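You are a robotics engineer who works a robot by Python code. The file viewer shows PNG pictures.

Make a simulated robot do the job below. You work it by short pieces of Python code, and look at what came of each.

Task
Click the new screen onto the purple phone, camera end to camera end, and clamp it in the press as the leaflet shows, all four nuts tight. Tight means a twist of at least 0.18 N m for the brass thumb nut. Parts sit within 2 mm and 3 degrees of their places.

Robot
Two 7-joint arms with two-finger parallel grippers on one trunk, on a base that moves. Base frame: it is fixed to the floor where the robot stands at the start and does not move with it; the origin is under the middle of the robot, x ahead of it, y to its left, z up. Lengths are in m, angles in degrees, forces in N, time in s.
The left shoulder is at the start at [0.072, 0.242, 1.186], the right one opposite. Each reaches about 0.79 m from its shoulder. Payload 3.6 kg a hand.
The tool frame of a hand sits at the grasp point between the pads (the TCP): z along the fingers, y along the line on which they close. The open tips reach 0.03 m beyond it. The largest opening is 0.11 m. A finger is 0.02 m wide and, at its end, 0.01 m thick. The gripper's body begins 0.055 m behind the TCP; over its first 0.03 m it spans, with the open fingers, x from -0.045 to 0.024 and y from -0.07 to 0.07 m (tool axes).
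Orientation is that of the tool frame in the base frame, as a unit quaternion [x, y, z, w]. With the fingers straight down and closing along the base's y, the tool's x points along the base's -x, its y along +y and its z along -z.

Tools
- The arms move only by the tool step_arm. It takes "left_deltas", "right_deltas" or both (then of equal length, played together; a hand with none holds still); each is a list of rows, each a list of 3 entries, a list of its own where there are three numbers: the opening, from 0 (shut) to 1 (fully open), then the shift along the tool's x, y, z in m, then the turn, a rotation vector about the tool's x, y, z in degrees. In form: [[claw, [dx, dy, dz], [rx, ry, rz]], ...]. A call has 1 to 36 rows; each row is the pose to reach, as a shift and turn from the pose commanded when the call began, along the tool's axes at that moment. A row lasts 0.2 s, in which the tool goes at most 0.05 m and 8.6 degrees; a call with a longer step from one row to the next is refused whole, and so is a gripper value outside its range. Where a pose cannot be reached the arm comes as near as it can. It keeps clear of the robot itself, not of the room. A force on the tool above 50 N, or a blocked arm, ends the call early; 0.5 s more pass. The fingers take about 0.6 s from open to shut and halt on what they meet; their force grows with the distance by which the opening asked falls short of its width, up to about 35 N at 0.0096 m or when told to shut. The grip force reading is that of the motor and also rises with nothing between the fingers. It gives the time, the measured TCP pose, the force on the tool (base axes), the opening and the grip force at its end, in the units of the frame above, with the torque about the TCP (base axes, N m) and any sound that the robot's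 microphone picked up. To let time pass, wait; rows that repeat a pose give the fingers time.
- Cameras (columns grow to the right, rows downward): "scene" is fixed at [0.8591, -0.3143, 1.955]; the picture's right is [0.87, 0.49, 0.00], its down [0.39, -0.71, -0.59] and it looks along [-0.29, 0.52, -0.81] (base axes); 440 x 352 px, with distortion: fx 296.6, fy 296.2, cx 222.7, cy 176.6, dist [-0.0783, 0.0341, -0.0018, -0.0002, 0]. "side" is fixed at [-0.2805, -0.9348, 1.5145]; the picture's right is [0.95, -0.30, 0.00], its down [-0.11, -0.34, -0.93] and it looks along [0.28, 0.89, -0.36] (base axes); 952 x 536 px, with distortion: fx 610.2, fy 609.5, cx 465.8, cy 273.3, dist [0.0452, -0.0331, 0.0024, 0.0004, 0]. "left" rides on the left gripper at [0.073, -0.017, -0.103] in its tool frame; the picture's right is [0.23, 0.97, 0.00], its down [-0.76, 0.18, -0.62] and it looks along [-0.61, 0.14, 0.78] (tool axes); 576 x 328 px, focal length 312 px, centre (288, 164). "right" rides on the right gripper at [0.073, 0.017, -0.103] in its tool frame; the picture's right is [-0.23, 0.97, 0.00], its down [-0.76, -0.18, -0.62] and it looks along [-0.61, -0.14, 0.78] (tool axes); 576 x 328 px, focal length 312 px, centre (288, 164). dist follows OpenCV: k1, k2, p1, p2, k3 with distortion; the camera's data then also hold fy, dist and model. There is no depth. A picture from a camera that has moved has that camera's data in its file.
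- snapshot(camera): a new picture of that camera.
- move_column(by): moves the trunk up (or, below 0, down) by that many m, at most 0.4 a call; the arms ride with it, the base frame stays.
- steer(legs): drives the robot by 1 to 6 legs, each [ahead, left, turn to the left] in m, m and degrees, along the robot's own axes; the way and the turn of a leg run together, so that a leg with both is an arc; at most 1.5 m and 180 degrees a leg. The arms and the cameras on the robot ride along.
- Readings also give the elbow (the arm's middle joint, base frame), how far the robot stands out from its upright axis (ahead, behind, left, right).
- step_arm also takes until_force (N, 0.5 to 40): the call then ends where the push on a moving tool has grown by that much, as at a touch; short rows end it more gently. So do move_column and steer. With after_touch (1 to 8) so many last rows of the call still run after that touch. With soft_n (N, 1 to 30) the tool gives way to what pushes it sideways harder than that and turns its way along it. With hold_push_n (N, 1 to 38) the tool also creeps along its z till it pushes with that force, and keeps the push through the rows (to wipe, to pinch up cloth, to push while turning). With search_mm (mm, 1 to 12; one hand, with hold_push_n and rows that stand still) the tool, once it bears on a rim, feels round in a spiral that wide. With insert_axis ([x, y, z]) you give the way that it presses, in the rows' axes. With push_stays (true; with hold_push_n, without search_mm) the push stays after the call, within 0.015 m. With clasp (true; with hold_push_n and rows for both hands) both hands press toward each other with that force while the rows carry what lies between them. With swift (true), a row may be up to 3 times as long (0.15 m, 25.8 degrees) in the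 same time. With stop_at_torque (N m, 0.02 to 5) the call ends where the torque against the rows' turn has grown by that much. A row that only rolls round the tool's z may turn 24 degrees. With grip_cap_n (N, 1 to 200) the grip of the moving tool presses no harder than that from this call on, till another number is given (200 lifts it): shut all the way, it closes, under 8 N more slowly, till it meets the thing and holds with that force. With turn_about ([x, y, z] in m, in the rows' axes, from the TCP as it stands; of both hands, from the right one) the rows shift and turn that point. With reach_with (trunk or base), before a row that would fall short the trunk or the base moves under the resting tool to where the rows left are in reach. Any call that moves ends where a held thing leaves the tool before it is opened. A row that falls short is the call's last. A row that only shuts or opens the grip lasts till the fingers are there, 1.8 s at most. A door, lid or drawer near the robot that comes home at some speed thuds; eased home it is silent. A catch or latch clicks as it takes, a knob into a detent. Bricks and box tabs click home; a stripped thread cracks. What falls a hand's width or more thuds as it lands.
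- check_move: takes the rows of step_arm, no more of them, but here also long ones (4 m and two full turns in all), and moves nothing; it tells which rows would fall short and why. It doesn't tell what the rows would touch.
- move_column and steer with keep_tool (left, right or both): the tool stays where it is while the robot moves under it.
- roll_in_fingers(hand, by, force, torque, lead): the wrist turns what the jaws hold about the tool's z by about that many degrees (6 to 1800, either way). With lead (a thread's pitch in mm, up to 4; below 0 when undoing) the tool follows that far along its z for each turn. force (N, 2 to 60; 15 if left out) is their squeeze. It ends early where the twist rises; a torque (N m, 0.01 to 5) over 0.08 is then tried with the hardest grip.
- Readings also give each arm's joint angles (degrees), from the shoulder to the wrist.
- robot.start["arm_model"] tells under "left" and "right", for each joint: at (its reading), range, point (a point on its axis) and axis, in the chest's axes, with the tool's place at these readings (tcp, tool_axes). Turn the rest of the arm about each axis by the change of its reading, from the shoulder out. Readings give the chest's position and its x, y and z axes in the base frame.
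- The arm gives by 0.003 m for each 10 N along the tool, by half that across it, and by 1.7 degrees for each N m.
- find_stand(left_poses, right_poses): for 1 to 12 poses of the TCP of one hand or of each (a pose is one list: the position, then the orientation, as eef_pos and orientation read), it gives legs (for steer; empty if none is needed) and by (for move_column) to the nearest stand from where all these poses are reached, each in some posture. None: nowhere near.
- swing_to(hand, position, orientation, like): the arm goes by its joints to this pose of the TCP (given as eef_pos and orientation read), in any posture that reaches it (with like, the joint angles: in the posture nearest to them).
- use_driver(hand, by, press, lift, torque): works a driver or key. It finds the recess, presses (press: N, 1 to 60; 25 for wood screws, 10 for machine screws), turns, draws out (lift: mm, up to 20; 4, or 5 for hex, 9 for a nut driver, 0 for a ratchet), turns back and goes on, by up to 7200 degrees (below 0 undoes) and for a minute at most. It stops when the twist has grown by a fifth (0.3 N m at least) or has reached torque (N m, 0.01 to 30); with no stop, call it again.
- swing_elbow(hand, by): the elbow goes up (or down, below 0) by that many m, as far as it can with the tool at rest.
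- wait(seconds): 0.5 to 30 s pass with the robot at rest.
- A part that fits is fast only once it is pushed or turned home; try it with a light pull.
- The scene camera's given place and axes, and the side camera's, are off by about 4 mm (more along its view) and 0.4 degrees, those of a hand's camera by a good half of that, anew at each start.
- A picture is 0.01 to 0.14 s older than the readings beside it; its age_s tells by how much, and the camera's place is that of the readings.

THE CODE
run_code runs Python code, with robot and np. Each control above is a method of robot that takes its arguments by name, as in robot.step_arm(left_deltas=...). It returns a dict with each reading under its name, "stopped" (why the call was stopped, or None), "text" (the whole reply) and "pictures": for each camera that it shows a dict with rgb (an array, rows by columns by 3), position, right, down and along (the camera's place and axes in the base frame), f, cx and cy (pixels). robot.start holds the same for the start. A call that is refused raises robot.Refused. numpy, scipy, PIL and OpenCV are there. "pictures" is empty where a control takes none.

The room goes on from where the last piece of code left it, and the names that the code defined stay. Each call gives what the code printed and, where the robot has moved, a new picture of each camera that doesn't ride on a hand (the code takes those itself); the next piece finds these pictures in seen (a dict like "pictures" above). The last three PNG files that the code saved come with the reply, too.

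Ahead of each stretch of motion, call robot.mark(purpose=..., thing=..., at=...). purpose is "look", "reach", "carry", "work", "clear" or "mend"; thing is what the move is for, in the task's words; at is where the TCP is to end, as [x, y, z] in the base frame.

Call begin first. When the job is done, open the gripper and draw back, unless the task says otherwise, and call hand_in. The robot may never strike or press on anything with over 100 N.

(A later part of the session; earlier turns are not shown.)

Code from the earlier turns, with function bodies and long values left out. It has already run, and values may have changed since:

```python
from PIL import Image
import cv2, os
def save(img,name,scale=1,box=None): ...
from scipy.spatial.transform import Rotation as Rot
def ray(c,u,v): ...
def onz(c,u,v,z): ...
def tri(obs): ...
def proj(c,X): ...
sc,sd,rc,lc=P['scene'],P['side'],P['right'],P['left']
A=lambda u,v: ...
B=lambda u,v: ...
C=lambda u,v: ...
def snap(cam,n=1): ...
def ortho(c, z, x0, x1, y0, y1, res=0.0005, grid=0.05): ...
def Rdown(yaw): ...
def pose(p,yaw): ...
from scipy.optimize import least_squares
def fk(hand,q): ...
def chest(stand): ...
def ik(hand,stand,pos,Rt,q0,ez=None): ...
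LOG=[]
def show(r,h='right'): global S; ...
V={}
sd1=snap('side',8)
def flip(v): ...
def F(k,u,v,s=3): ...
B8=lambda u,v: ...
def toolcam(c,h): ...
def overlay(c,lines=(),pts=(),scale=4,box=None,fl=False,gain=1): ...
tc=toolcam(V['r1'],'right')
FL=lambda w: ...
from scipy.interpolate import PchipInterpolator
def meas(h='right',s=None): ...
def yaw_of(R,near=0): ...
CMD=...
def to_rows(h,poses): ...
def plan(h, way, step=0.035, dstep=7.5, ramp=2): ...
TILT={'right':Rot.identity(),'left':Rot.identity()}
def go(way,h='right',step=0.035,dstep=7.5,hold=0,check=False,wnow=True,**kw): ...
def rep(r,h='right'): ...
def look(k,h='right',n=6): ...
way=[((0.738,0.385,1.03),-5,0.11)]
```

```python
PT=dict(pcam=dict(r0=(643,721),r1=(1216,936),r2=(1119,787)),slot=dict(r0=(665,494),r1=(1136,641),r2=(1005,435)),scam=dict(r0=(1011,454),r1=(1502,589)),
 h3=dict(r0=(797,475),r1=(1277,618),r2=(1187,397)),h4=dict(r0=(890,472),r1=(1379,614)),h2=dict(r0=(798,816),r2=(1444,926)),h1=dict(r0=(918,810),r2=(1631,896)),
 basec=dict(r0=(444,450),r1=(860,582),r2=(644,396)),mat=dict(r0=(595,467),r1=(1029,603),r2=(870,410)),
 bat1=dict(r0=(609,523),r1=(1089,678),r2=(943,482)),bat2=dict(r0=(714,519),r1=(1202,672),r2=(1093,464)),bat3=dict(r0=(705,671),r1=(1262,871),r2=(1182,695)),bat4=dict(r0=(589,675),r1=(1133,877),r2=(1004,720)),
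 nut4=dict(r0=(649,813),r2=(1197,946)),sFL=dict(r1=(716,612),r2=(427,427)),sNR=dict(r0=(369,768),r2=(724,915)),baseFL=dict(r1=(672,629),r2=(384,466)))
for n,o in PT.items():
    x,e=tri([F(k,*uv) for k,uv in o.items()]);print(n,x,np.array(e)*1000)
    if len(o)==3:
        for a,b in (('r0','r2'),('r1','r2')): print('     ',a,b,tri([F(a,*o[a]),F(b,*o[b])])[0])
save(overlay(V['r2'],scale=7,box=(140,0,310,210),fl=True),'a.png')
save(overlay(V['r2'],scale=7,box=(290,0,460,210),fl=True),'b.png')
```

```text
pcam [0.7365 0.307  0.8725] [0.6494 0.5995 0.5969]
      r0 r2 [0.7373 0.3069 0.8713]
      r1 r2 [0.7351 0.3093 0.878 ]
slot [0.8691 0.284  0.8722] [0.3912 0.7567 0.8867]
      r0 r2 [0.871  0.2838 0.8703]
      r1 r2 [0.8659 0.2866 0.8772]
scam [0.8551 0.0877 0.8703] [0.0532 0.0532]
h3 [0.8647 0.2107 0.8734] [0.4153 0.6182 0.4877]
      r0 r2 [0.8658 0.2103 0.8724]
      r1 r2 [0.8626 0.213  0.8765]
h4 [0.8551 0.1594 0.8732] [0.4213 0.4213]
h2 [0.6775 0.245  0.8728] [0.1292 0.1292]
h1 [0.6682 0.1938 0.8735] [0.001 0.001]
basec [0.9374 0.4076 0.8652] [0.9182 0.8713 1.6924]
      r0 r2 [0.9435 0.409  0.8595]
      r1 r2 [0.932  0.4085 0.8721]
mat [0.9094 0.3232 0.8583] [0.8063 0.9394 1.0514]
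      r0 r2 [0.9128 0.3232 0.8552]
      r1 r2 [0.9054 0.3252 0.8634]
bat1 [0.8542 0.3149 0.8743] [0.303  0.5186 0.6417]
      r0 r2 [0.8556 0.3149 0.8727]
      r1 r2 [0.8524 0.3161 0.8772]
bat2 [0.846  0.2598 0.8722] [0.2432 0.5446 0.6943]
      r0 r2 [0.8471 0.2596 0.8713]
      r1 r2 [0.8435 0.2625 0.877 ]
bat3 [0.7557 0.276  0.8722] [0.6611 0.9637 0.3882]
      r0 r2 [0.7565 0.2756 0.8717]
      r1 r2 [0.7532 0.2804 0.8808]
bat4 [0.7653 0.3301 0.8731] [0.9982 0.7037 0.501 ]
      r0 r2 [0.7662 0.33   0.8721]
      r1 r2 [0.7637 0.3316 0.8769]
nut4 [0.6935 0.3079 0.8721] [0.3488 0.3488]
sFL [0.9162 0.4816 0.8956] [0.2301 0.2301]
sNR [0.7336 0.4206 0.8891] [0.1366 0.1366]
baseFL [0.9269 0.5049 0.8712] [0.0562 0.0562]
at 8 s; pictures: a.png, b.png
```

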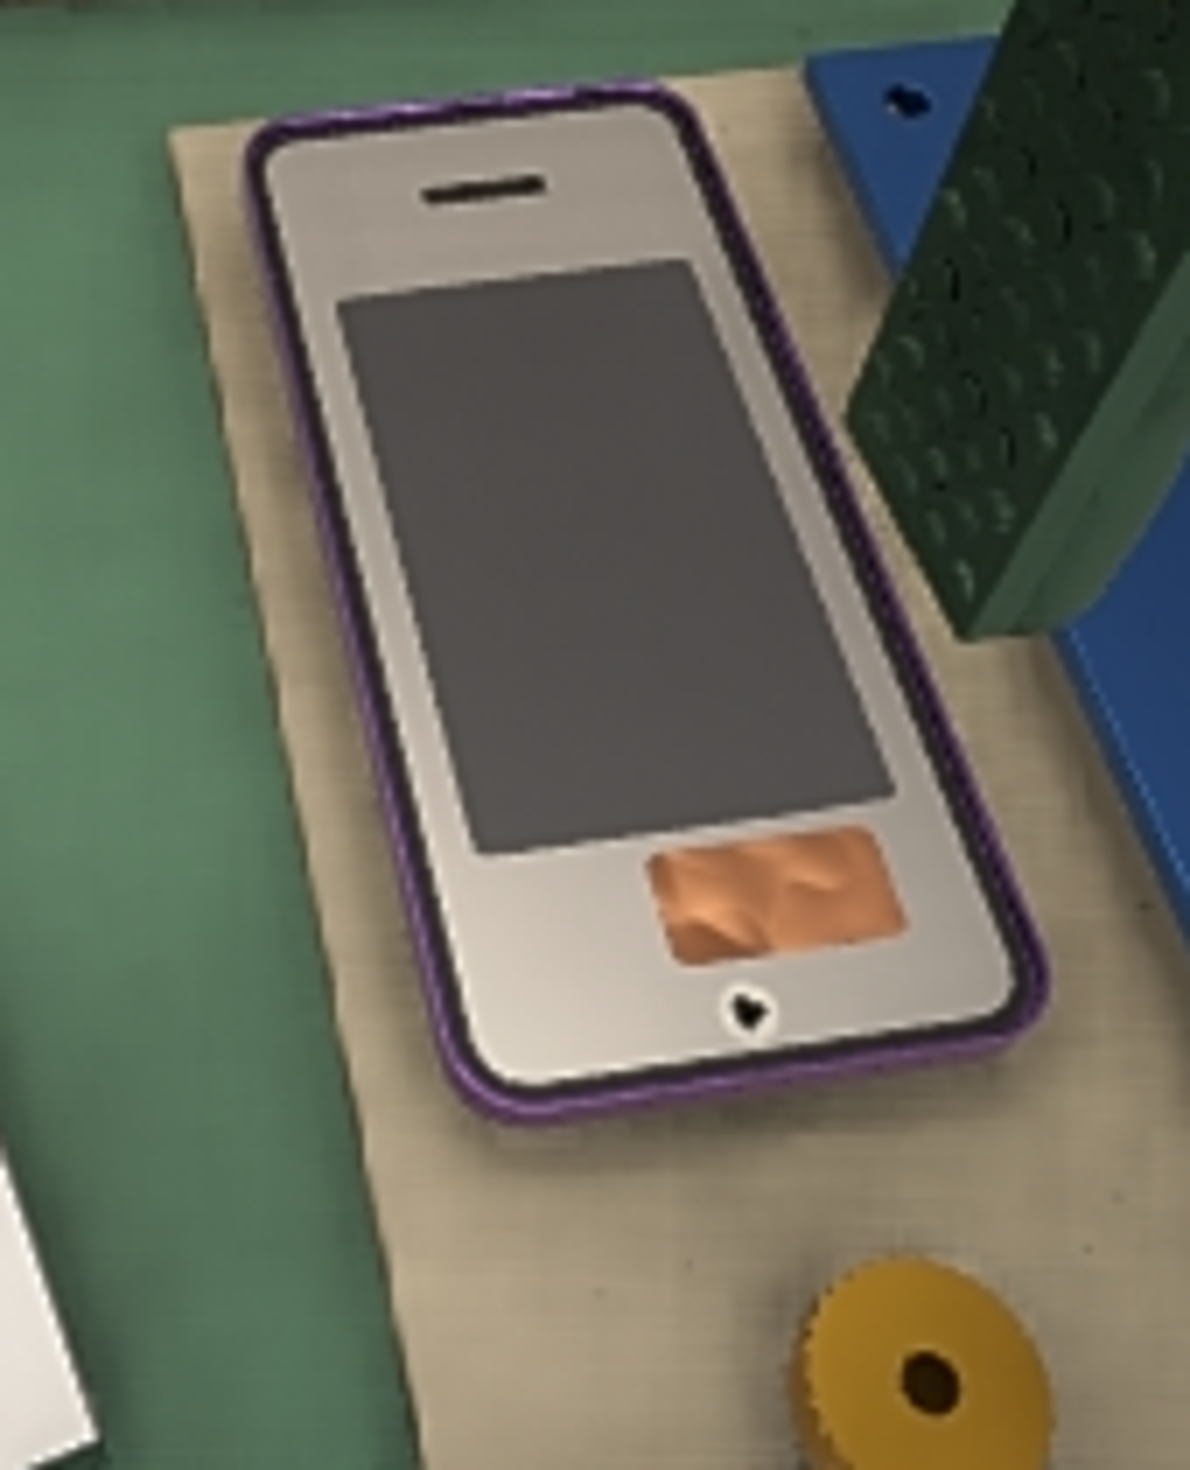

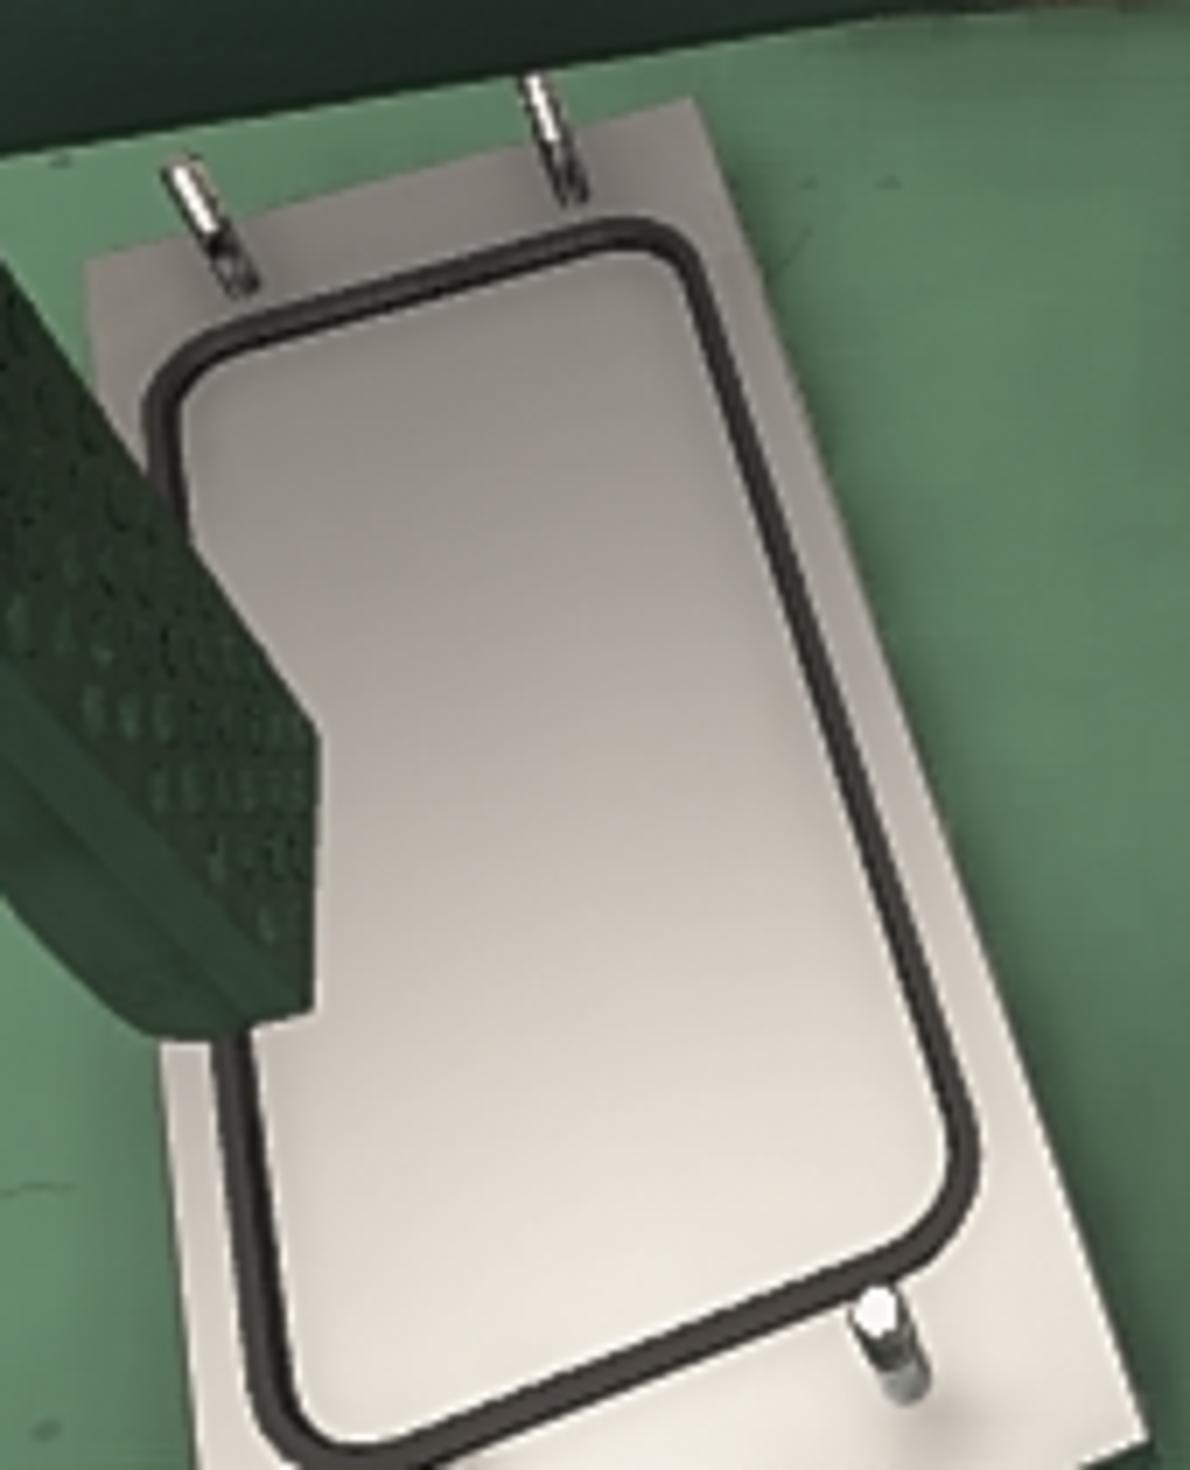

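```python
from scipy.ndimage import map_coordinates
PAR={};PRI={}
def par(n,v,s=None): PAR[n]=v;PRI[n]=(v,s)
def val(P,a): return a(P) if callable(a) else (P[a] if isinstance(a,str) else a)
def camR(c): 
    M=np.stack([c['right'],c['down'],c['along']],1);u,_,vt=np.linalg.svd(M);return u@vt
for k in V: V[k]['h']='right' if k[0]=='r' else 'left'
M0={'right':(np.array([0.0736,0.0157,-0.101]),camR(dict(right=[-0.2287,0.9735,0],along=[-0.609,-0.1427,0.7803],down=np.cross([-0.609,-0.1427,0.7803],[-0.2287,0.9735,0])))),
    'left':(np.array([0.0735,-0.0178,-0.1029]),camR(dict(right=[0.2283,0.9736,-0.0009],along=[-0.6082,0.1434,0.7807],down=np.cross([-0.6082,0.1434,0.7807],[0.2283,0.9736,-0.0009]))))}
def toolpose(v):
    h=v['h'];p1,R1=meas(h,v['S']);R2=camR(v)@M0[h][1].T;p2=v['position']-R2@M0[h][0]
    return (p1+p2)/2,Rot.concatenate([R1,Rot.from_matrix(R2)]).mean().as_matrix()
def rv(a): return cv2.Rodrigues(np.radians(np.array(a,float)))[0]
for h in('right','left'):
    for a in 'xyz': par(h+'m'+a,0,0.002);par(h+'mr'+a,0,0.3)
    par(h+'f',0,0.003);par(h+'k1',0,0.003)
def addview(k):
    V[k]['tp']=toolpose(V[k])
    for a in 'xyz': par(k+'.'+a,0,0.0005);par(k+'.r'+a,0,0.07)
def vtool(P,k):
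    p,R=V[k]['tp'];return p+np.array([P[k+'.'+a] for a in 'xyz']),rv([P[k+'.r'+a] for a in 'xyz'])@R
def vcam(P,k,tool=False):
    h=V[k]['h'];p,R=(np.zeros(3),np.eye(3)) if tool else vtool(P,k)
    pc=p+R@(M0[h][0]+np.array([P[h+'m'+a] for a in 'xyz']));Rc=R@rv([P[h+'mr'+a] for a in 'xyz'])@M0[h][1]
    return dict(position=pc,right=Rc[:,0],down=Rc[:,1],along=Rc[:,2],f=311.6*(1+P[h+'f']),cx=287.5,cy=163.5,dist=[P[h+'k1'],0,0,0,0],rgb=V[k]['rgb'])
def obj(n,x,y,z,yaw):
    par(n+'.x',x);par(n+'.y',y);par(n+'.z',z);par(n+'.a',yaw,10)
def opose(P,n):
    R=rv([0,0,P[n+'.a']])
    if n+'.tx' in P: R=R@rv([P[n+'.tx'],P[n+'.ty'],0])
    return np.array([P[n+'.x'],P[n+'.y'],P[n+'.z']]),R
SH={}
def shape(n,L,W,r,zt=0,zb=0,cx=0,cy=0,kind='prism',col=(.33,.33,.33),ds=0.004):
    # col: weights of a channel that is higher inside the outline
    l,w,rr=[val(PAR,a) for a in(L,W,r)];T=[]
    for s in(1,-1):
        m=int((l-2*rr)/ds);T+=[((i+.5)/m*2-1,s,0,s) for i in range(m)]
        m=int((w-2*rr)/ds*1.5);T+=[(s,(i+.5)/m*2-1,s,0) for i in range(m)]
    if rr>0.001:
        m=4*max(3,int(rr*1.57/ds*1.5))
        for a in (np.arange(m)+.5)/m*2*np.pi: T.append((np.sign(np.cos(a)),np.sign(np.sin(a)),np.cos(a),np.sin(a)))
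    SH[n]=dict(L=L,W=W,r=r,zt=zt,zb=zb,cx=cx,cy=cy,kind=kind,col=np.array(col,float),T=np.array(T))
def spts(P,on,sn,T,cp):
    s=SH[sn];L,W,r,zt,zb,cx,cy=[val(P,s[a]) for a in('L','W','r','zt','zb','cx','cy')]
    X=np.stack([cx+T[:,0]*(L/2-r)+T[:,2]*r,cy+T[:,1]*(W/2-r)+T[:,3]*r,np.full(len(T),float(zt))],1)
    N=np.stack([T[:,2],T[:,3],0*T[:,0]],1);p,R=opose(P,on)
    face=(((cp-p)@R-X)*N).sum(1)>0
    if s['kind']=='hole': face=~face
    X[face,2]=zb
    return X@R.T+p,N@R.T
def gmask(k):
    c=vcam(PAR,k,True);h=V[k]['h'];w=V[k]['S'][h+'_grip_width'];m=np.zeros((328,576),np.uint8)
    for s in(1,-1):
        for pts in([(x,s*(w/2+t),z) for x in(-.011,.011) for t in(0,0.013) for z in(0.03,-0.045)],[(x,s*(w/2+t),z) for x in(-.011,.011) for t in(0,0.027) for z in(0.003,-0.045)]):
            cv2.fillConvexPoly(m,cv2.convexHull(proj(c,np.array(pts)).astype(np.int32)),1)
    e=[(0,243),(60,240),(575,160),(575,327),(0,327)]
    if h=='left': e=[(575-a,b) for a,b in e]
    cv2.fillPoly(m,[np.array(e)],1);m=cv2.dilate(m,np.ones((7,7),np.uint8))
    m[:3]=1;m[:,:3]=1;m[:,-3:]=1
    for poly in V[k].get('occ',[]): cv2.fillPoly(m,[np.array(poly,np.int32)],1)
    return m
OBS={}
def detect(k,on,sn,rng=3,thr=6,sel=None,col=None):
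    c=vcam(PAR,k);T=SH[sn]['T']
    if sel is not None: T=T[sel(T)]
    X,N=spts(PAR,on,sn,T,c['position']);uv=proj(c,X)
    tg=proj(c,X+np.cross([0,0,1],N)*1e-4)-uv;n=np.stack([tg[:,1],-tg[:,0]],1);n/=np.linalg.norm(n,axis=1)[:,None]
    n*=np.sign(((proj(c,X+N*1e-4)-uv)*n).sum(1))[:,None]
    m=gmask(k);ok=(uv[:,0]>0)&(uv[:,0]<575)&(uv[:,1]>0)&(uv[:,1]<327)&((X-c['position'])@c['along']>0)
    I=V[k]['rgb'].astype(float)@(SH[sn]['col'] if col is None else np.array(col));out=[]
    ts=np.arange(-rng,rng+.01,0.1)
    from scipy.ndimage import spline_filter
    I=spline_filter(I)
    for i in np.where(ok)[0]:
        if m[int(round(uv[i,1])),int(round(uv[i,0]))]:continue
        t=np.array([n[i,1],-n[i,0]])
        def prof(d): 
            q=uv[i]+(ts[:,None,None]+d)*n[i]+np.array([-.7,0,.7])[None,:,None]*t
            return map_coordinates(I,[q[...,1],q[...,0]],order=3,prefilter=False,mode='nearest').mean(1)
        g=prof(-.6)-prof(.6);j=g.argmax()
        if g[j]>thr and 0<j<len(ts)-1: out.append(np.r_[T[i],uv[i]+ts[j]*n[i],n[i]])
    if out: OBS[(k,on,sn)]=np.array(out)
    else: OBS.pop((k,on,sn),None)
    return len(out)
EXTRA={}
def eres(P,key,c=None):
    o=OBS[key];c=c or vcam(P,key[0]);X,_=spts(P,key[1],key[2],o[:,:4],c['position'])
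    return ((proj(c,X)-o[:,4:6])*o[:,6:8]).sum(1)
class Rec(dict):
    def __getitem__(s,k): s.used.add(k);return dict.__getitem__(s,k)
def solve(free=None,keys=None,iters=8,quiet=False,sig=0.5):
    global COV
    keys=list(OBS) if keys is None else keys
    fs=[(lambda P,k=k:eres(P,k)/sig,True) for k in keys]+[(f,False) for f in EXTRA.values()]
    deps=[]
    for f,_ in fs:
        R_=Rec(PAR);R_.used=set();f(R_);deps.append([n for n in R_.used if (free is None or free(n))])
    names=sorted(set(sum(deps,[])));ix={n:i for i,n in enumerate(names)}
    for it in range(iters):
        H=np.zeros((len(names),)*2);g=np.zeros(len(names))
        for (f,rob),d in zip(fs,deps):
            if not d: continue
            r0=np.atleast_1d(f(PAR));J=np.zeros((len(r0),len(d)))
            for j,n in enumerate(d):
                PAR[n]+=1e-6;J[:,j]=(f(PAR)-r0)/1e-6;PAR[n]-=1e-6
            w=1/(1+(r0/1.0)**2) if rob else np.ones(len(r0))
            w=w*(abs(J).max(1)<1e5)
            ii=[ix[n] for n in d];H[np.ix_(ii,ii)]+=J.T@(J*w[:,None]);g[ii]+=J.T@(w*r0)
        for n in names:
            v,s=PRI[n];s=s or 0.03;H[ix[n],ix[n]]+=1/s**2;g[ix[n]]+=(PAR[n]-v)/s**2
        dx=-np.linalg.solve(H,g)
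        for n in names: PAR[n]+=dx[ix[n]]
    C=np.linalg.inv(H);COV={n:np.sqrt(C[ix[n],ix[n]]) for n in names}
    if not quiet: print(' '.join('%s/%s/%s:%d,%.2f'%(*k,len(OBS[k]),np.median(abs(eres(PAR,k)))) for k in keys))
def pp(*pre):
    for p in pre:
        o=[]
        for n in PAR:
            if n.startswith(p):
                ang=n.endswith(('.a','.tx','.ty','.rx','.ry','.rz','mrx','mry','mrz'));m=1 if ang else 1000
                o.append('%s=%.2f(%.2f)'%(n[len(p):],PAR[n]*m,COV.get(n,np.nan)*m))
        print(p,' '.join(o))
# objects: z is the top face (press: the base's top face)
obj('phone',0.811,0.294,0.873,-10);obj('press',0.827,0.449,0.866,3);obj('plate',0.766,0.202,0.873,-10.4);obj('screen',0.783,0.101,0.871,-10);obj('pad',0.753,0.009,0.872,-10)
for n,v,s in [('inL',.156,None),('inW',.067,None),('inr',.007,.002),('phL',.162,None),('phW',.074,None),('phr',.010,.002),('phT',.007,.002),('phe',0.0005,.001),('btL',.091,None),('btW',.055,None),('btx',-.005,None),('bty',0,.002),
  ('rimL',.163,None),('rimW',.075,None),('rimr',.0105,.002),('rimt',.003,.001),('rimh',.002,.001),('baL',.222,None),('baW',.098,None),
  ('plL',.214,None),('plW',.076,None),('plT',.005,.002),('hL',.095,None),('hW',.026,None),('hD',.007,.002),('scL',.160,None),('scW',.072,None),('scr',.009,.002),('scT',.003,.001),('pdL',.160,None),('pdW',.072,None),('pdr',.007,.003),('pdT',.004,.002)]: par('d.'+n,v,s)
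D=lambda n:'d.'+n
dark=(-.33,-.33,-.33)
shape('in',D('inL'),D('inW'),D('inr'));shape('bat',D('btL'),D('btW'),0,cx=D('btx'),cy=D('bty'),col=dark)
shape('ph',D('phL'),D('phW'),D('phr'),zt=lambda P:-P['d.phe'],zb=lambda P:-P['d.phT'],col=(0,-1,0))
shape('rimi',D('rimL'),D('rimW'),D('rimr'),zt=D('rimh'),zb=0,kind='hole')
shape('rimo',lambda P:P['d.rimL']+2*P['d.rimt'],lambda P:P['d.rimW']+2*P['d.rimt'],lambda P:P['d.rimr']+P['d.rimt'],zt=D('rimh'),zb=0,col=dark)
shape('base',D('baL'),D('baW'),0,col=(.7,-.7,.5))
shape('pl',D('plL'),D('plW'),0,zb=lambda P:-P['d.plT'],col=(-.8,-.2,0))
shape('sc',D('scL'),D('scW'),D('scr'),zb=lambda P:-P['d.scT'],col=dark)
shape('pd',D('pdL'),D('pdW'),D('pdr'),zb=lambda P:-P['d.pdT'],col=(0,-.7,-.3))
HS={'FL':(1,1),'FR':(1,-1),'NL':(-1,1),'NR':(-1,-1)}
for n,(a,b) in HS.items(): shape('h'+n,D('hD'),D('hD'),lambda P:P['d.hD']/2,cx=lambda P,a=a:a*P['d.hL'],cy=lambda P,b=b:b*P['d.hW'],col=(0,0,-1))
OS=dict(phone=['in','bat','ph'],press=['rimi','rimo','base'],plate=['pl']+['h'+n for n in HS],screen=['sc'],pad=['pd'])
def drawfit(k,items=None,scale=3,box=None,gain=1):
    c=vcam(PAR,k);Ls=[]
    for (on,sn) in (items or [(o,s) for (kk,o,s) in OBS if kk==k]):
        T=SH[sn]['T'];X,_=spts(PAR,on,sn,T,c['position']);m=X.mean(0);o=np.argsort(np.arctan2(X[:,1]-m[1],X[:,0]-m[0]));Ls.append(X[np.r_[o,o[0]]])
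    return overlay(c,Ls,scale=scale,box=box,fl=True,gain=gain)
for k in('r0','r1','r2'): addview(k)
for rng in(5,3,2):
    for k in('r0','r1','r2'):
        for on,ss in OS.items():
            for sn in ss: detect(k,on,sn,rng)
    solve(quiet=rng>2,iters=5)
pp('right','r0.','r1.','r2.','phone.','press.','plate.','screen.','pad.','d.')
save(drawfit('r2'),'a.png');save(drawfit('r0'),'b.png')
```

```text
r0/phone/in:124,0.10 r0/phone/bat:84,0.11 r0/phone/ph:111,0.17 r0/press/rimi:24,0.13 r0/press/rimo:27,0.38 r0/press/base:73,0.11 r0/plate/pl:162,0.11 r0/plate/hFL:12,0.40 r0/plate/hFR:12,0.40 r0/plate/hNL:12,0.18 r0/plate/hNR:12,0.09 r0/screen/sc:129,0.10 r0/pad/pd:87,0.08 r1/phone/in:118,0.10 r1/phone/bat:84,0.10 r1/phone/ph:122,0.18 r1/press/rimi:103,0.09 r1/press/rimo:104,0.10 r1/press/base:122,0.10 r1/plate/pl:97,0.10 r1/plate/hFR:12,0.25 r1/screen/sc:116,0.10 r1/pad/pd:38,0.16 r2/phone/in:124,0.08 r2/phone/bat:84,0.10 r2/phone/ph:119,0.24 r2/press/rimi:105,0.12 r2/press/rimo:100,0.10 r2/press/base:71,0.11 r2/plate/pl:92,0.09 r2/plate/hFL:5,0.39 r2/plate/hNL:12,0.12 r2/plate/hNR:12,0.11 r2/screen/sc:56,0.05 r2/pad/pd:31,0.29
right mx=-0.25(1.92) mrx=-0.06(0.09) my=0.12(1.94) mry=0.07(0.11) mz=0.01(1.98) mrz=-0.07(0.15) f=-2.21(2.41) k1=-1.59(1.30)
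r0. x=0.01(0.46) rx=-0.01(0.06) y=0.14(0.46) ry=-0.01(0.06) z=-0.04(0.42) rz=0.01(0.05)
r1. x=-0.10(0.43) rx=0.03(0.05) y=0.02(0.40) ry=0.01(0.06) z=0.16(0.39) rz=-0.02(0.05)
r2. x=0.09(0.40) rx=-0.02(0.05) y=-0.16(0.36) ry=0.01(0.05) z=-0.13(0.40) rz=0.02(0.04)
phone. x=806.42(2.17) y=295.95(2.02) z=873.72(2.19) a=-9.76(0.16)
press. x=824.28(2.16) y=451.35(2.06) z=866.38(2.24) a=3.13(0.15)
plate. x=765.59(2.20) y=203.38(2.03) z=873.75(2.21) a=-10.36(0.15)
screen. x=784.43(2.29) y=100.70(2.11) z=871.22(2.29) a=-9.29(0.18)
pad. x=755.37(2.37) y=7.46(2.22) z=873.71(2.42) a=-10.37(0.21)
d. inL=153.46(0.45) inW=67.52(0.20) inr=6.78(0.34) phL=159.60(0.58) phW=74.44(0.31) phr=9.32(0.42) phT=-2.74(0.61) phe=-1.54(0.27) btL=91.71(0.29) btW=55.83(0.18) btx=-1.99(0.09) bty=0.06(0.07) rimL=162.88(0.51) rimW=76.57(0.24) rimr=11.28(0.25) rimt=3.49(0.07) rimh=4.22(0.19) baL=221.00(0.67) baW=98.14(0.30) plL=215.47(0.63) plW=77.81(0.25) plT=5.08(0.28) hL=95.06(0.29) hW=26.00(0.12) hD=6.84(0.13) scL=156.44(0.51) scW=70.58(0.31) scr=8.25(0.49) scT=2.47(0.34) pdL=157.65(0.75) pdW=71.96(0.57) pdr=6.92(0.87) pdT=4.79(0.77)
at 8 s; pictures: a.png, b.png
```

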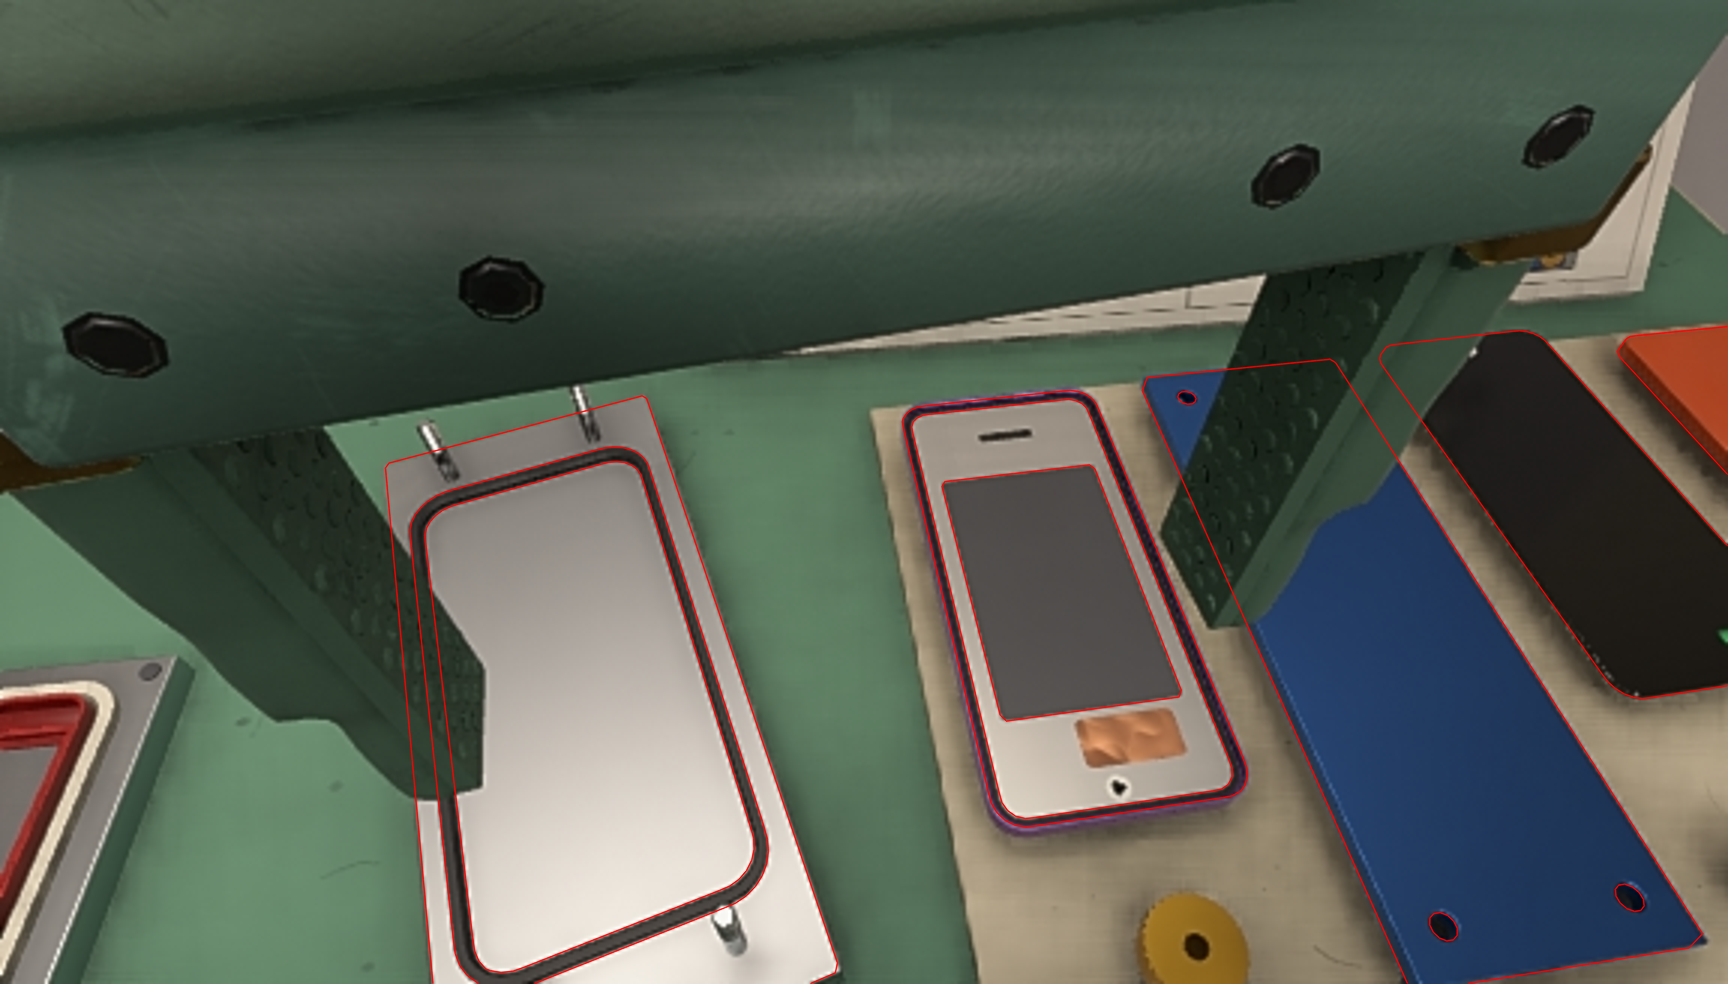

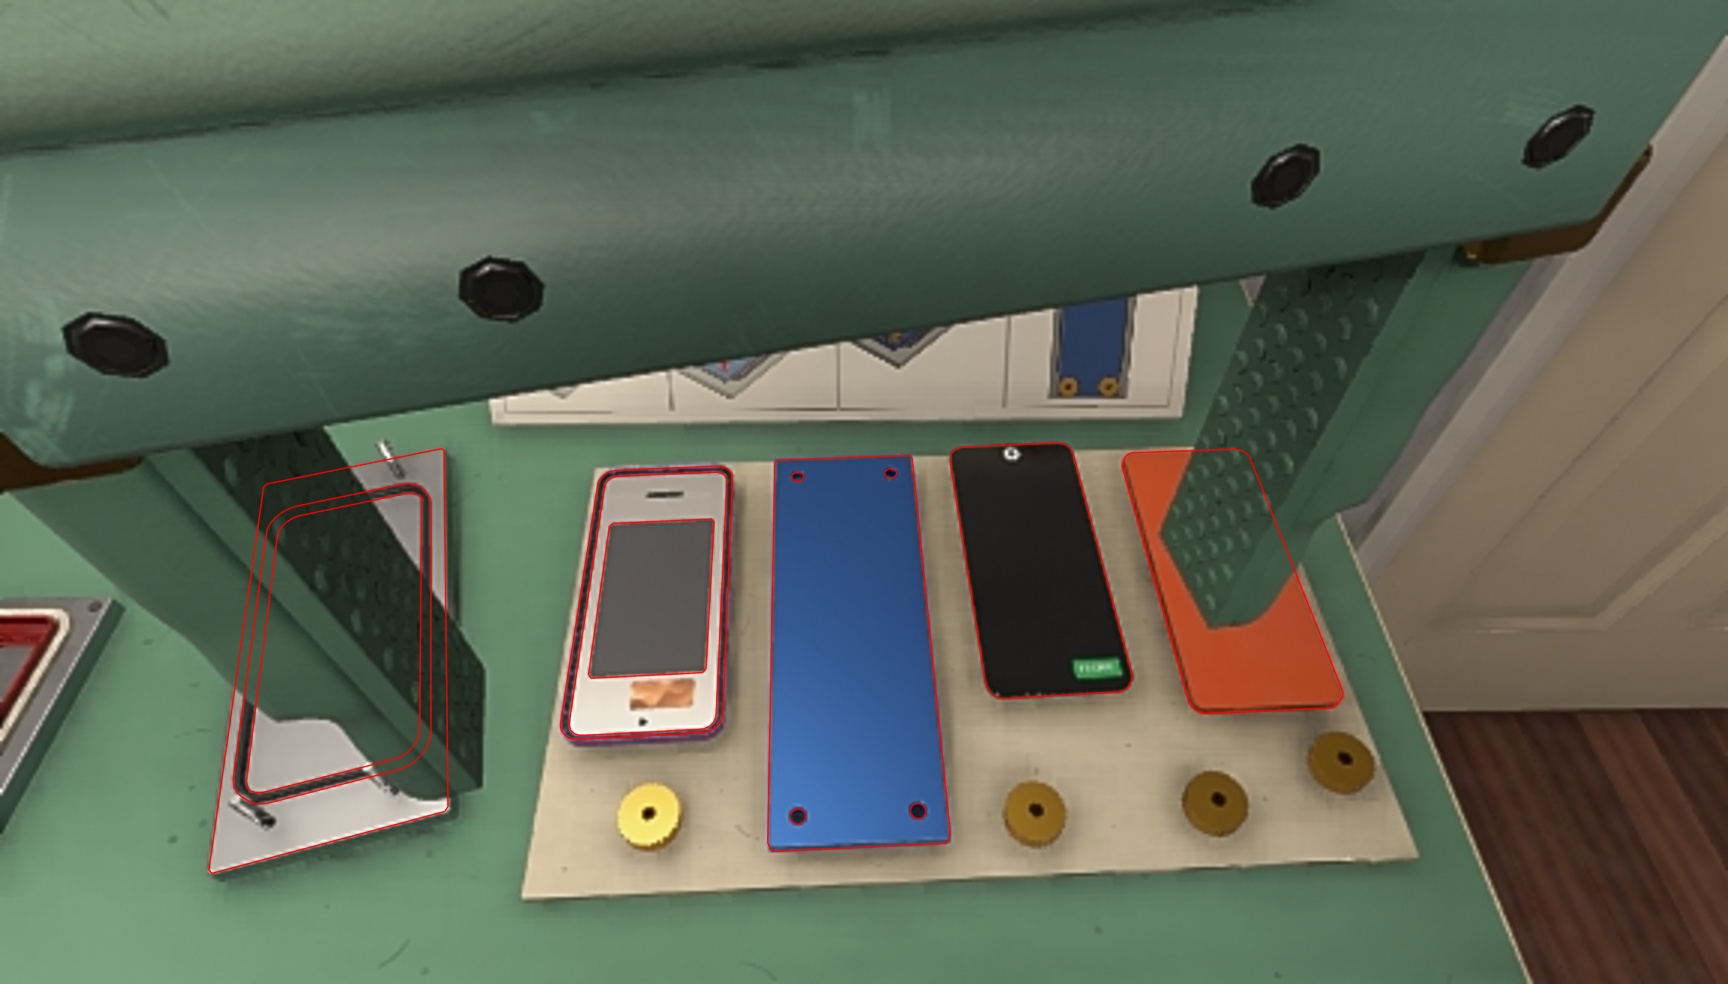

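```python
par('d.phT',0.0045,0.002);par('d.phe',-0.002,0.002);PAR['d.phL']=.161;PAR['d.phW']=.075;SH['ph']['col']=np.array([0,-1.,1.])
for k in('r0','r1','r2'): detect(k,'phone','ph',3)
solve(quiet=True);pp('phone.','d.ph')
def tstate(k):
    p,R=vtool(PAR,k);R=Rot.from_matrix(R);c=V[k]['cmd'];y=yaw_of(R,c['yaw'])
    print(k,'tool',(p*1000).round(1),'yaw %.2f'%y,'tilt',(R*Rdown(y).inv()).as_rotvec(degrees=True).round(2),'| minus cmd',((p-c['p'])*1000).round(1),(R*c['R'].inv()).as_rotvec(degrees=True).round(2))
tstate('r2')
TILT['right']=Rot.from_rotvec([-0.05,-0.2,0],degrees=True)
robot.mark(purpose='reach',thing='purple phone',at=[0.806,0.296,0.90])
r=go([((0.808,0.297,0.94),-9.8,0.086)]);look('r3');addview('r3')
def fitview(k,objs=None,rngs=(6,3,2),quiet=True):
    for rng in rngs:
        for on in (objs or OS):
            for sn in OS[on]: detect(k,on,sn,rng)
        solve(quiet=True,iters=4)
    print(' '.join('%s/%s:%d,%.2f'%(*kk[1:],len(OBS[kk]),np.median(abs(eres(PAR,kk)))) for kk in OBS if kk[0]==k))
fitview('r3');tstate('r3');pp('right','r3.','phone.','press.','d.')
save(drawfit('r3'),'a.png')
```

```text
phone. x=806.61(2.17) y=295.58(2.02) z=873.14(2.19) a=-9.78(0.16)
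d.ph L=161.23(0.55) W=75.34(0.29) r=10.97(0.36) T=2.98(0.49) e=-2.48(0.24)
r2 tool [ 736.2  384.5 1029.8] yaw -4.96 tilt [ 0.1   0.31 -0.  ] | minus cmd [-1.8 -0.5 -0.2] [0.1  0.31 0.04]
t 10.2 stopped None pos [0.8055, 0.2974, 0.9393] q [0.085, 0.996, 0.0, 0.001] F [0.0, -0.1, -0.3] T [0.03, 0.02, 0.01] w 0.086 gf 0.0
  j [108.8, 46.7, -113.8, 109.8, -113.8, 85.8, -133.7] elbow [0.649, 0.0666, 1.2161] base [0.3412, 0.5203, 0.1] chest [0.3957, 0.5209, 1.1882]
   right joints allow a turn about the tool's z of [340.0, -40.0]
  meas-cmd mm [-2.5  0.4 -0.7] deg [0.04 0.09 0.04]
phone/in:83,0.09 phone/bat:64,0.10 phone/ph:87,0.10 press/rimi:26,0.20 press/rimo:23,0.28 press/base:18,0.34 plate/pl:57,0.10 plate/hFL:12,0.10 screen/sc:36,0.05 pad/pd:6,0.21
r3 tool [806.6 297.5 940.3] yaw -9.68 tilt [ 0.06 -0.08  0.  ] | minus cmd [-1.4  0.5  0.3] [0.11 0.12 0.12]
right mx=-0.90(1.81) mrx=-0.11(0.07) my=0.24(1.87) mry=0.05(0.08) mz=-0.00(1.98) mrz=-0.12(0.14) f=-1.01(2.13) k1=-1.46(1.18)
r3. x=0.05(0.40) rx=-0.01(0.04) y=-0.38(0.36) ry=-0.04(0.05) z=0.33(0.37) rz=0.05(0.04)
phone. x=807.82(1.90) y=296.41(1.91) z=872.55(2.08) a=-9.75(0.14)
press. x=825.49(1.96) y=452.07(1.96) z=865.61(2.09) a=3.15(0.14)
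d. inL=153.82(0.36) inW=67.52(0.17) inr=6.67(0.29) phL=161.29(0.45) phW=75.29(0.21) phr=10.90(0.28) phT=3.08(0.39) phe=-2.43(0.18) btL=91.91(0.23) btW=56.01(0.15) btx=-2.02(0.07) bty=-0.02(0.04) rimL=163.37(0.40) rimW=76.74(0.20) rimr=11.41(0.25) rimt=3.45(0.07) rimh=4.12(0.14) baL=221.38(0.54) baW=98.25(0.24) plL=215.76(0.50) plW=77.84(0.23) plT=5.08(0.25) hL=95.19(0.23) hW=26.00(0.11) hD=6.84(0.12) scL=156.72(0.41) scW=70.64(0.28) scr=8.24(0.46) scT=2.27(0.29) pdL=157.92(0.66) pdW=72.12(0.52) pdr=7.19(0.85) pdT=4.62(0.69)
at 10 s; pictures: scene, side, a.png
```

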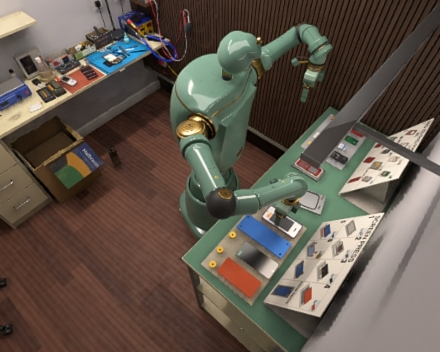

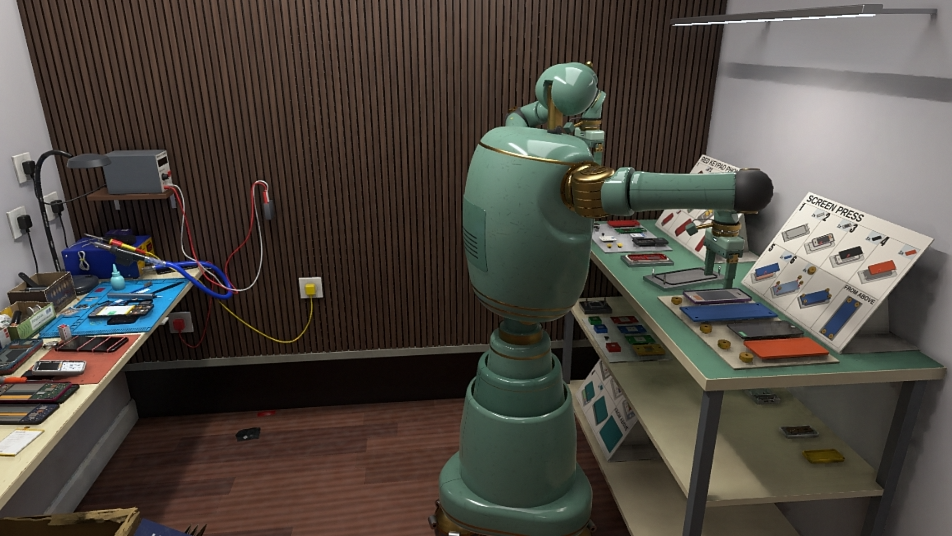

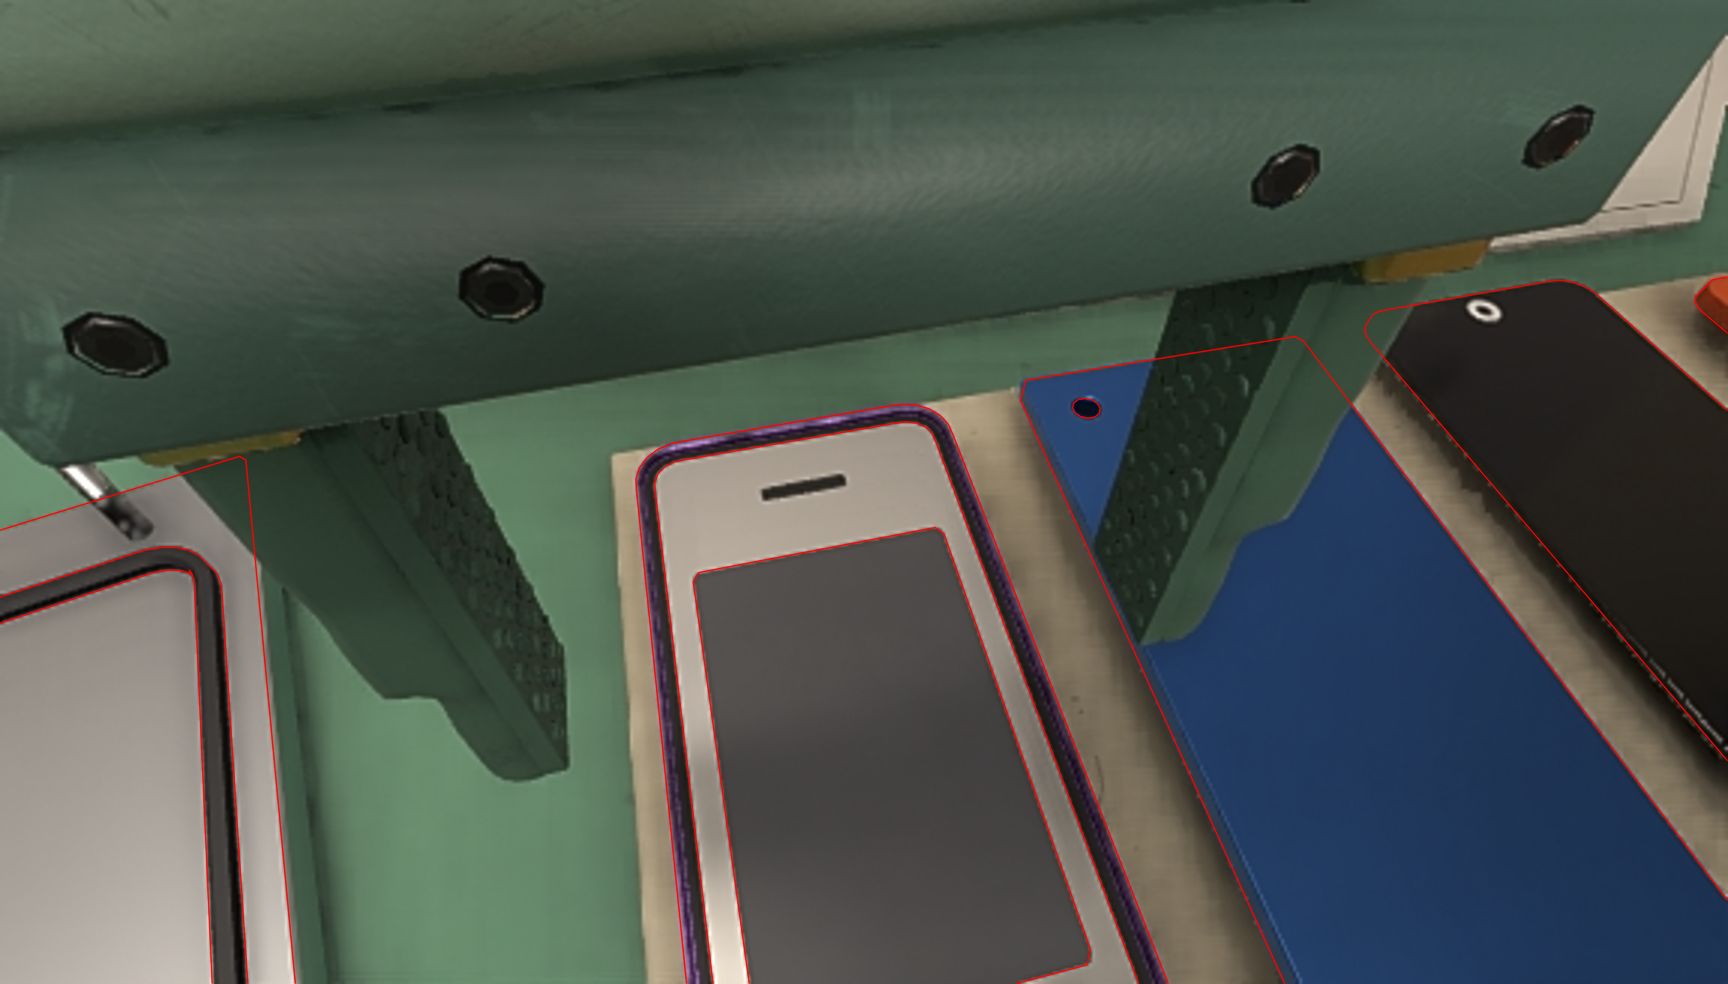

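```python
def crops(items,half=12,scale=14,gain=1.8,cols=4):
    T=[]
    for k,u,v in items:
        u=int(round(u));v=int(round(v));im=overlay(V[k],scale=scale,box=(u-half,v-half,u+half+1,v+half+1),gain=gain)
        for i in range(-half,half+1):
            q=int((i+half+.5)*scale)
            if (u+i)%5==0: cv2.line(im,(q,0),(q,8),(255,255,0),1);cv2.putText(im,str(u+i),(q-12,20),0,0.4,(255,255,0),1)
            if (v+i)%5==0: cv2.line(im,(0,q),(8,q),(255,255,0),1);cv2.putText(im,str(v+i),(10,q+4),0,0.4,(255,255,0),1)
            for j in range(-half,half+1):
                if (u+i)%5==0 and (v+j)%5==0: cv2.circle(im,(q,int((j+half+.5)*scale)),1,(255,0,0),-1)
        cv2.putText(im,k,(im.shape[1]-50,im.shape[0]-8),0,0.5,(255,255,255),1);T.append(im)
    while len(T)%cols:T.append(T[0]*0)
    return np.vstack([np.hstack(T[i:i+cols]) for i in range(0,len(T),cols)])
G=lambda k,u,v:(k,)+F(k,u,v)[1:]
save(crops([G('r2',483,787),G('r2',485,671),G('r2',1211,628),G('r2',1162,535),G('r3',568,768),G('r3',564,648),G('r3',1141,645),G('r3',1095,552)]),'a.png')
```

```text
at 10 s; pictures: a.png
```

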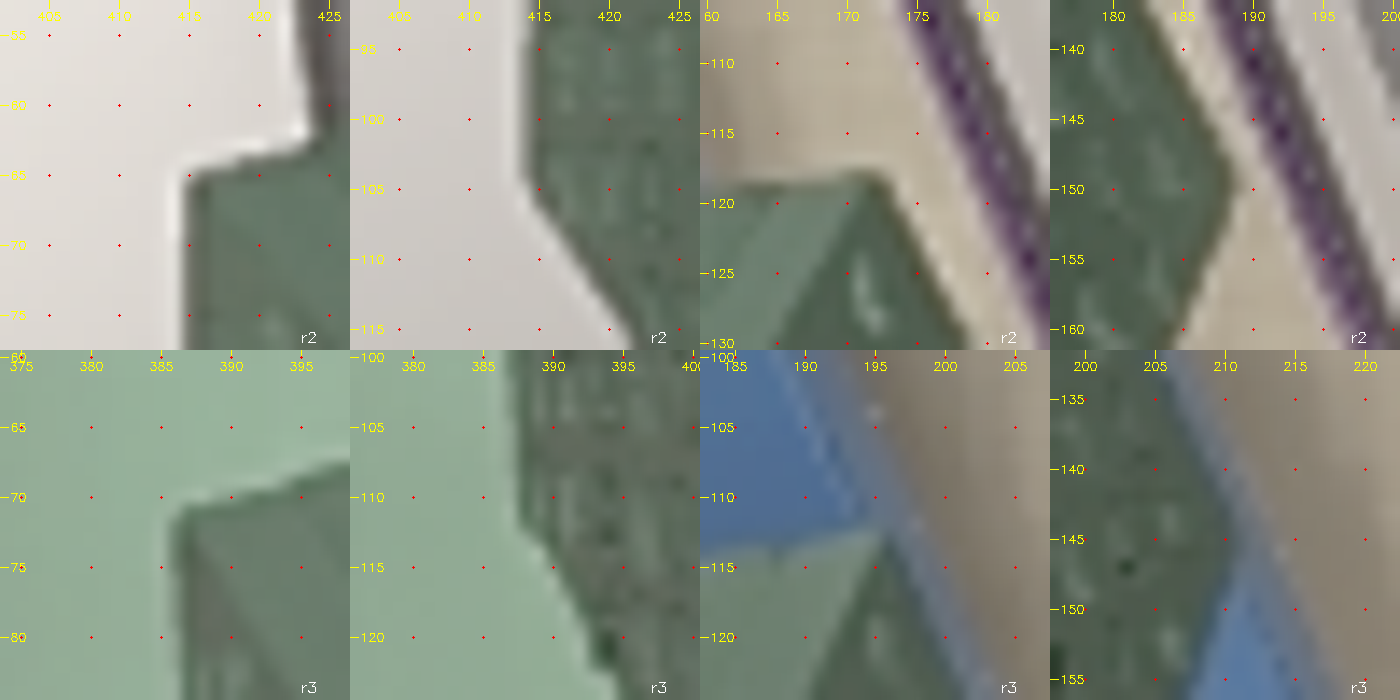

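```python
FO={'r2':[(414.5,64.8),(413.7,104.8),(172.3,117.5),(189.1,149.3)],'r3':[(385.7,71.0),(387.6,111.8),(195.6,112.1),(211.0,144.0)]}
def fres(x):
    o=[]
    for k,uv in FO.items():
        w=V[k]['S']['right_grip_width'];c=vcam(PAR,k,True)
        X=np.array([(x[0]+a*x[3],x[1]+b*(w/2+x[4]),x[2]) for a,b in((1,1),(-1,1),(1,-1),(-1,-1))])
        o.append((proj(c,X)-np.array(uv)).ravel())
    return np.concatenate(o)
r_=least_squares(fres,[0,0,0.03,0.01,0]);print(r_.x*1000,r_.fun.round(2))
r_=least_squares(lambda x:fres(np.r_[x,0]),[0,0,0.03,0.01]);print(r_.x*1000,r_.fun.round(2))
# the same for the left hand, open
V['l0']['tp']=toolpose(V['l0'])
c=vcam(PAR,'l0',True)
uvl=np.array([F('l0',*a)[1:] for a in((530,628),(579,537),(1230,772),(1227,660))])
r_=least_squares(lambda x:(proj(c,np.array([(x[0]+a*x[3],x[1]+b*.055,x[2]) for a,b in((1,1),(-1,1),(1,-1),(-1,-1))]))-uvl).ravel(),[0,0,.03,.01]);print(r_.x*1000,r_.fun.round(2))
```

```text
[ 1.8684  1.5431 28.7977  9.7743  1.0219] [ 0.07  0.12 -0.04  0.22 -0.2  -0.27  0.15  0.22  0.11  0.12 -0.35 -1.55  0.06  0.04  0.23  1.16]
[ 3.2928  1.8327 26.1877  9.5777] [ 0.33  0.07  0.2   0.17 -0.41 -0.22 -0.04  0.26 -0.22  0.19 -0.66 -1.49  0.33 -0.02  0.49  1.11]
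[ 0.5524 -2.2539 29.0718  9.3892] [-0.39  0.97 -0.    0.99  0.49 -0.95 -0.15 -0.81]
at 10 s; pictures: none, as the robot has not moved
```

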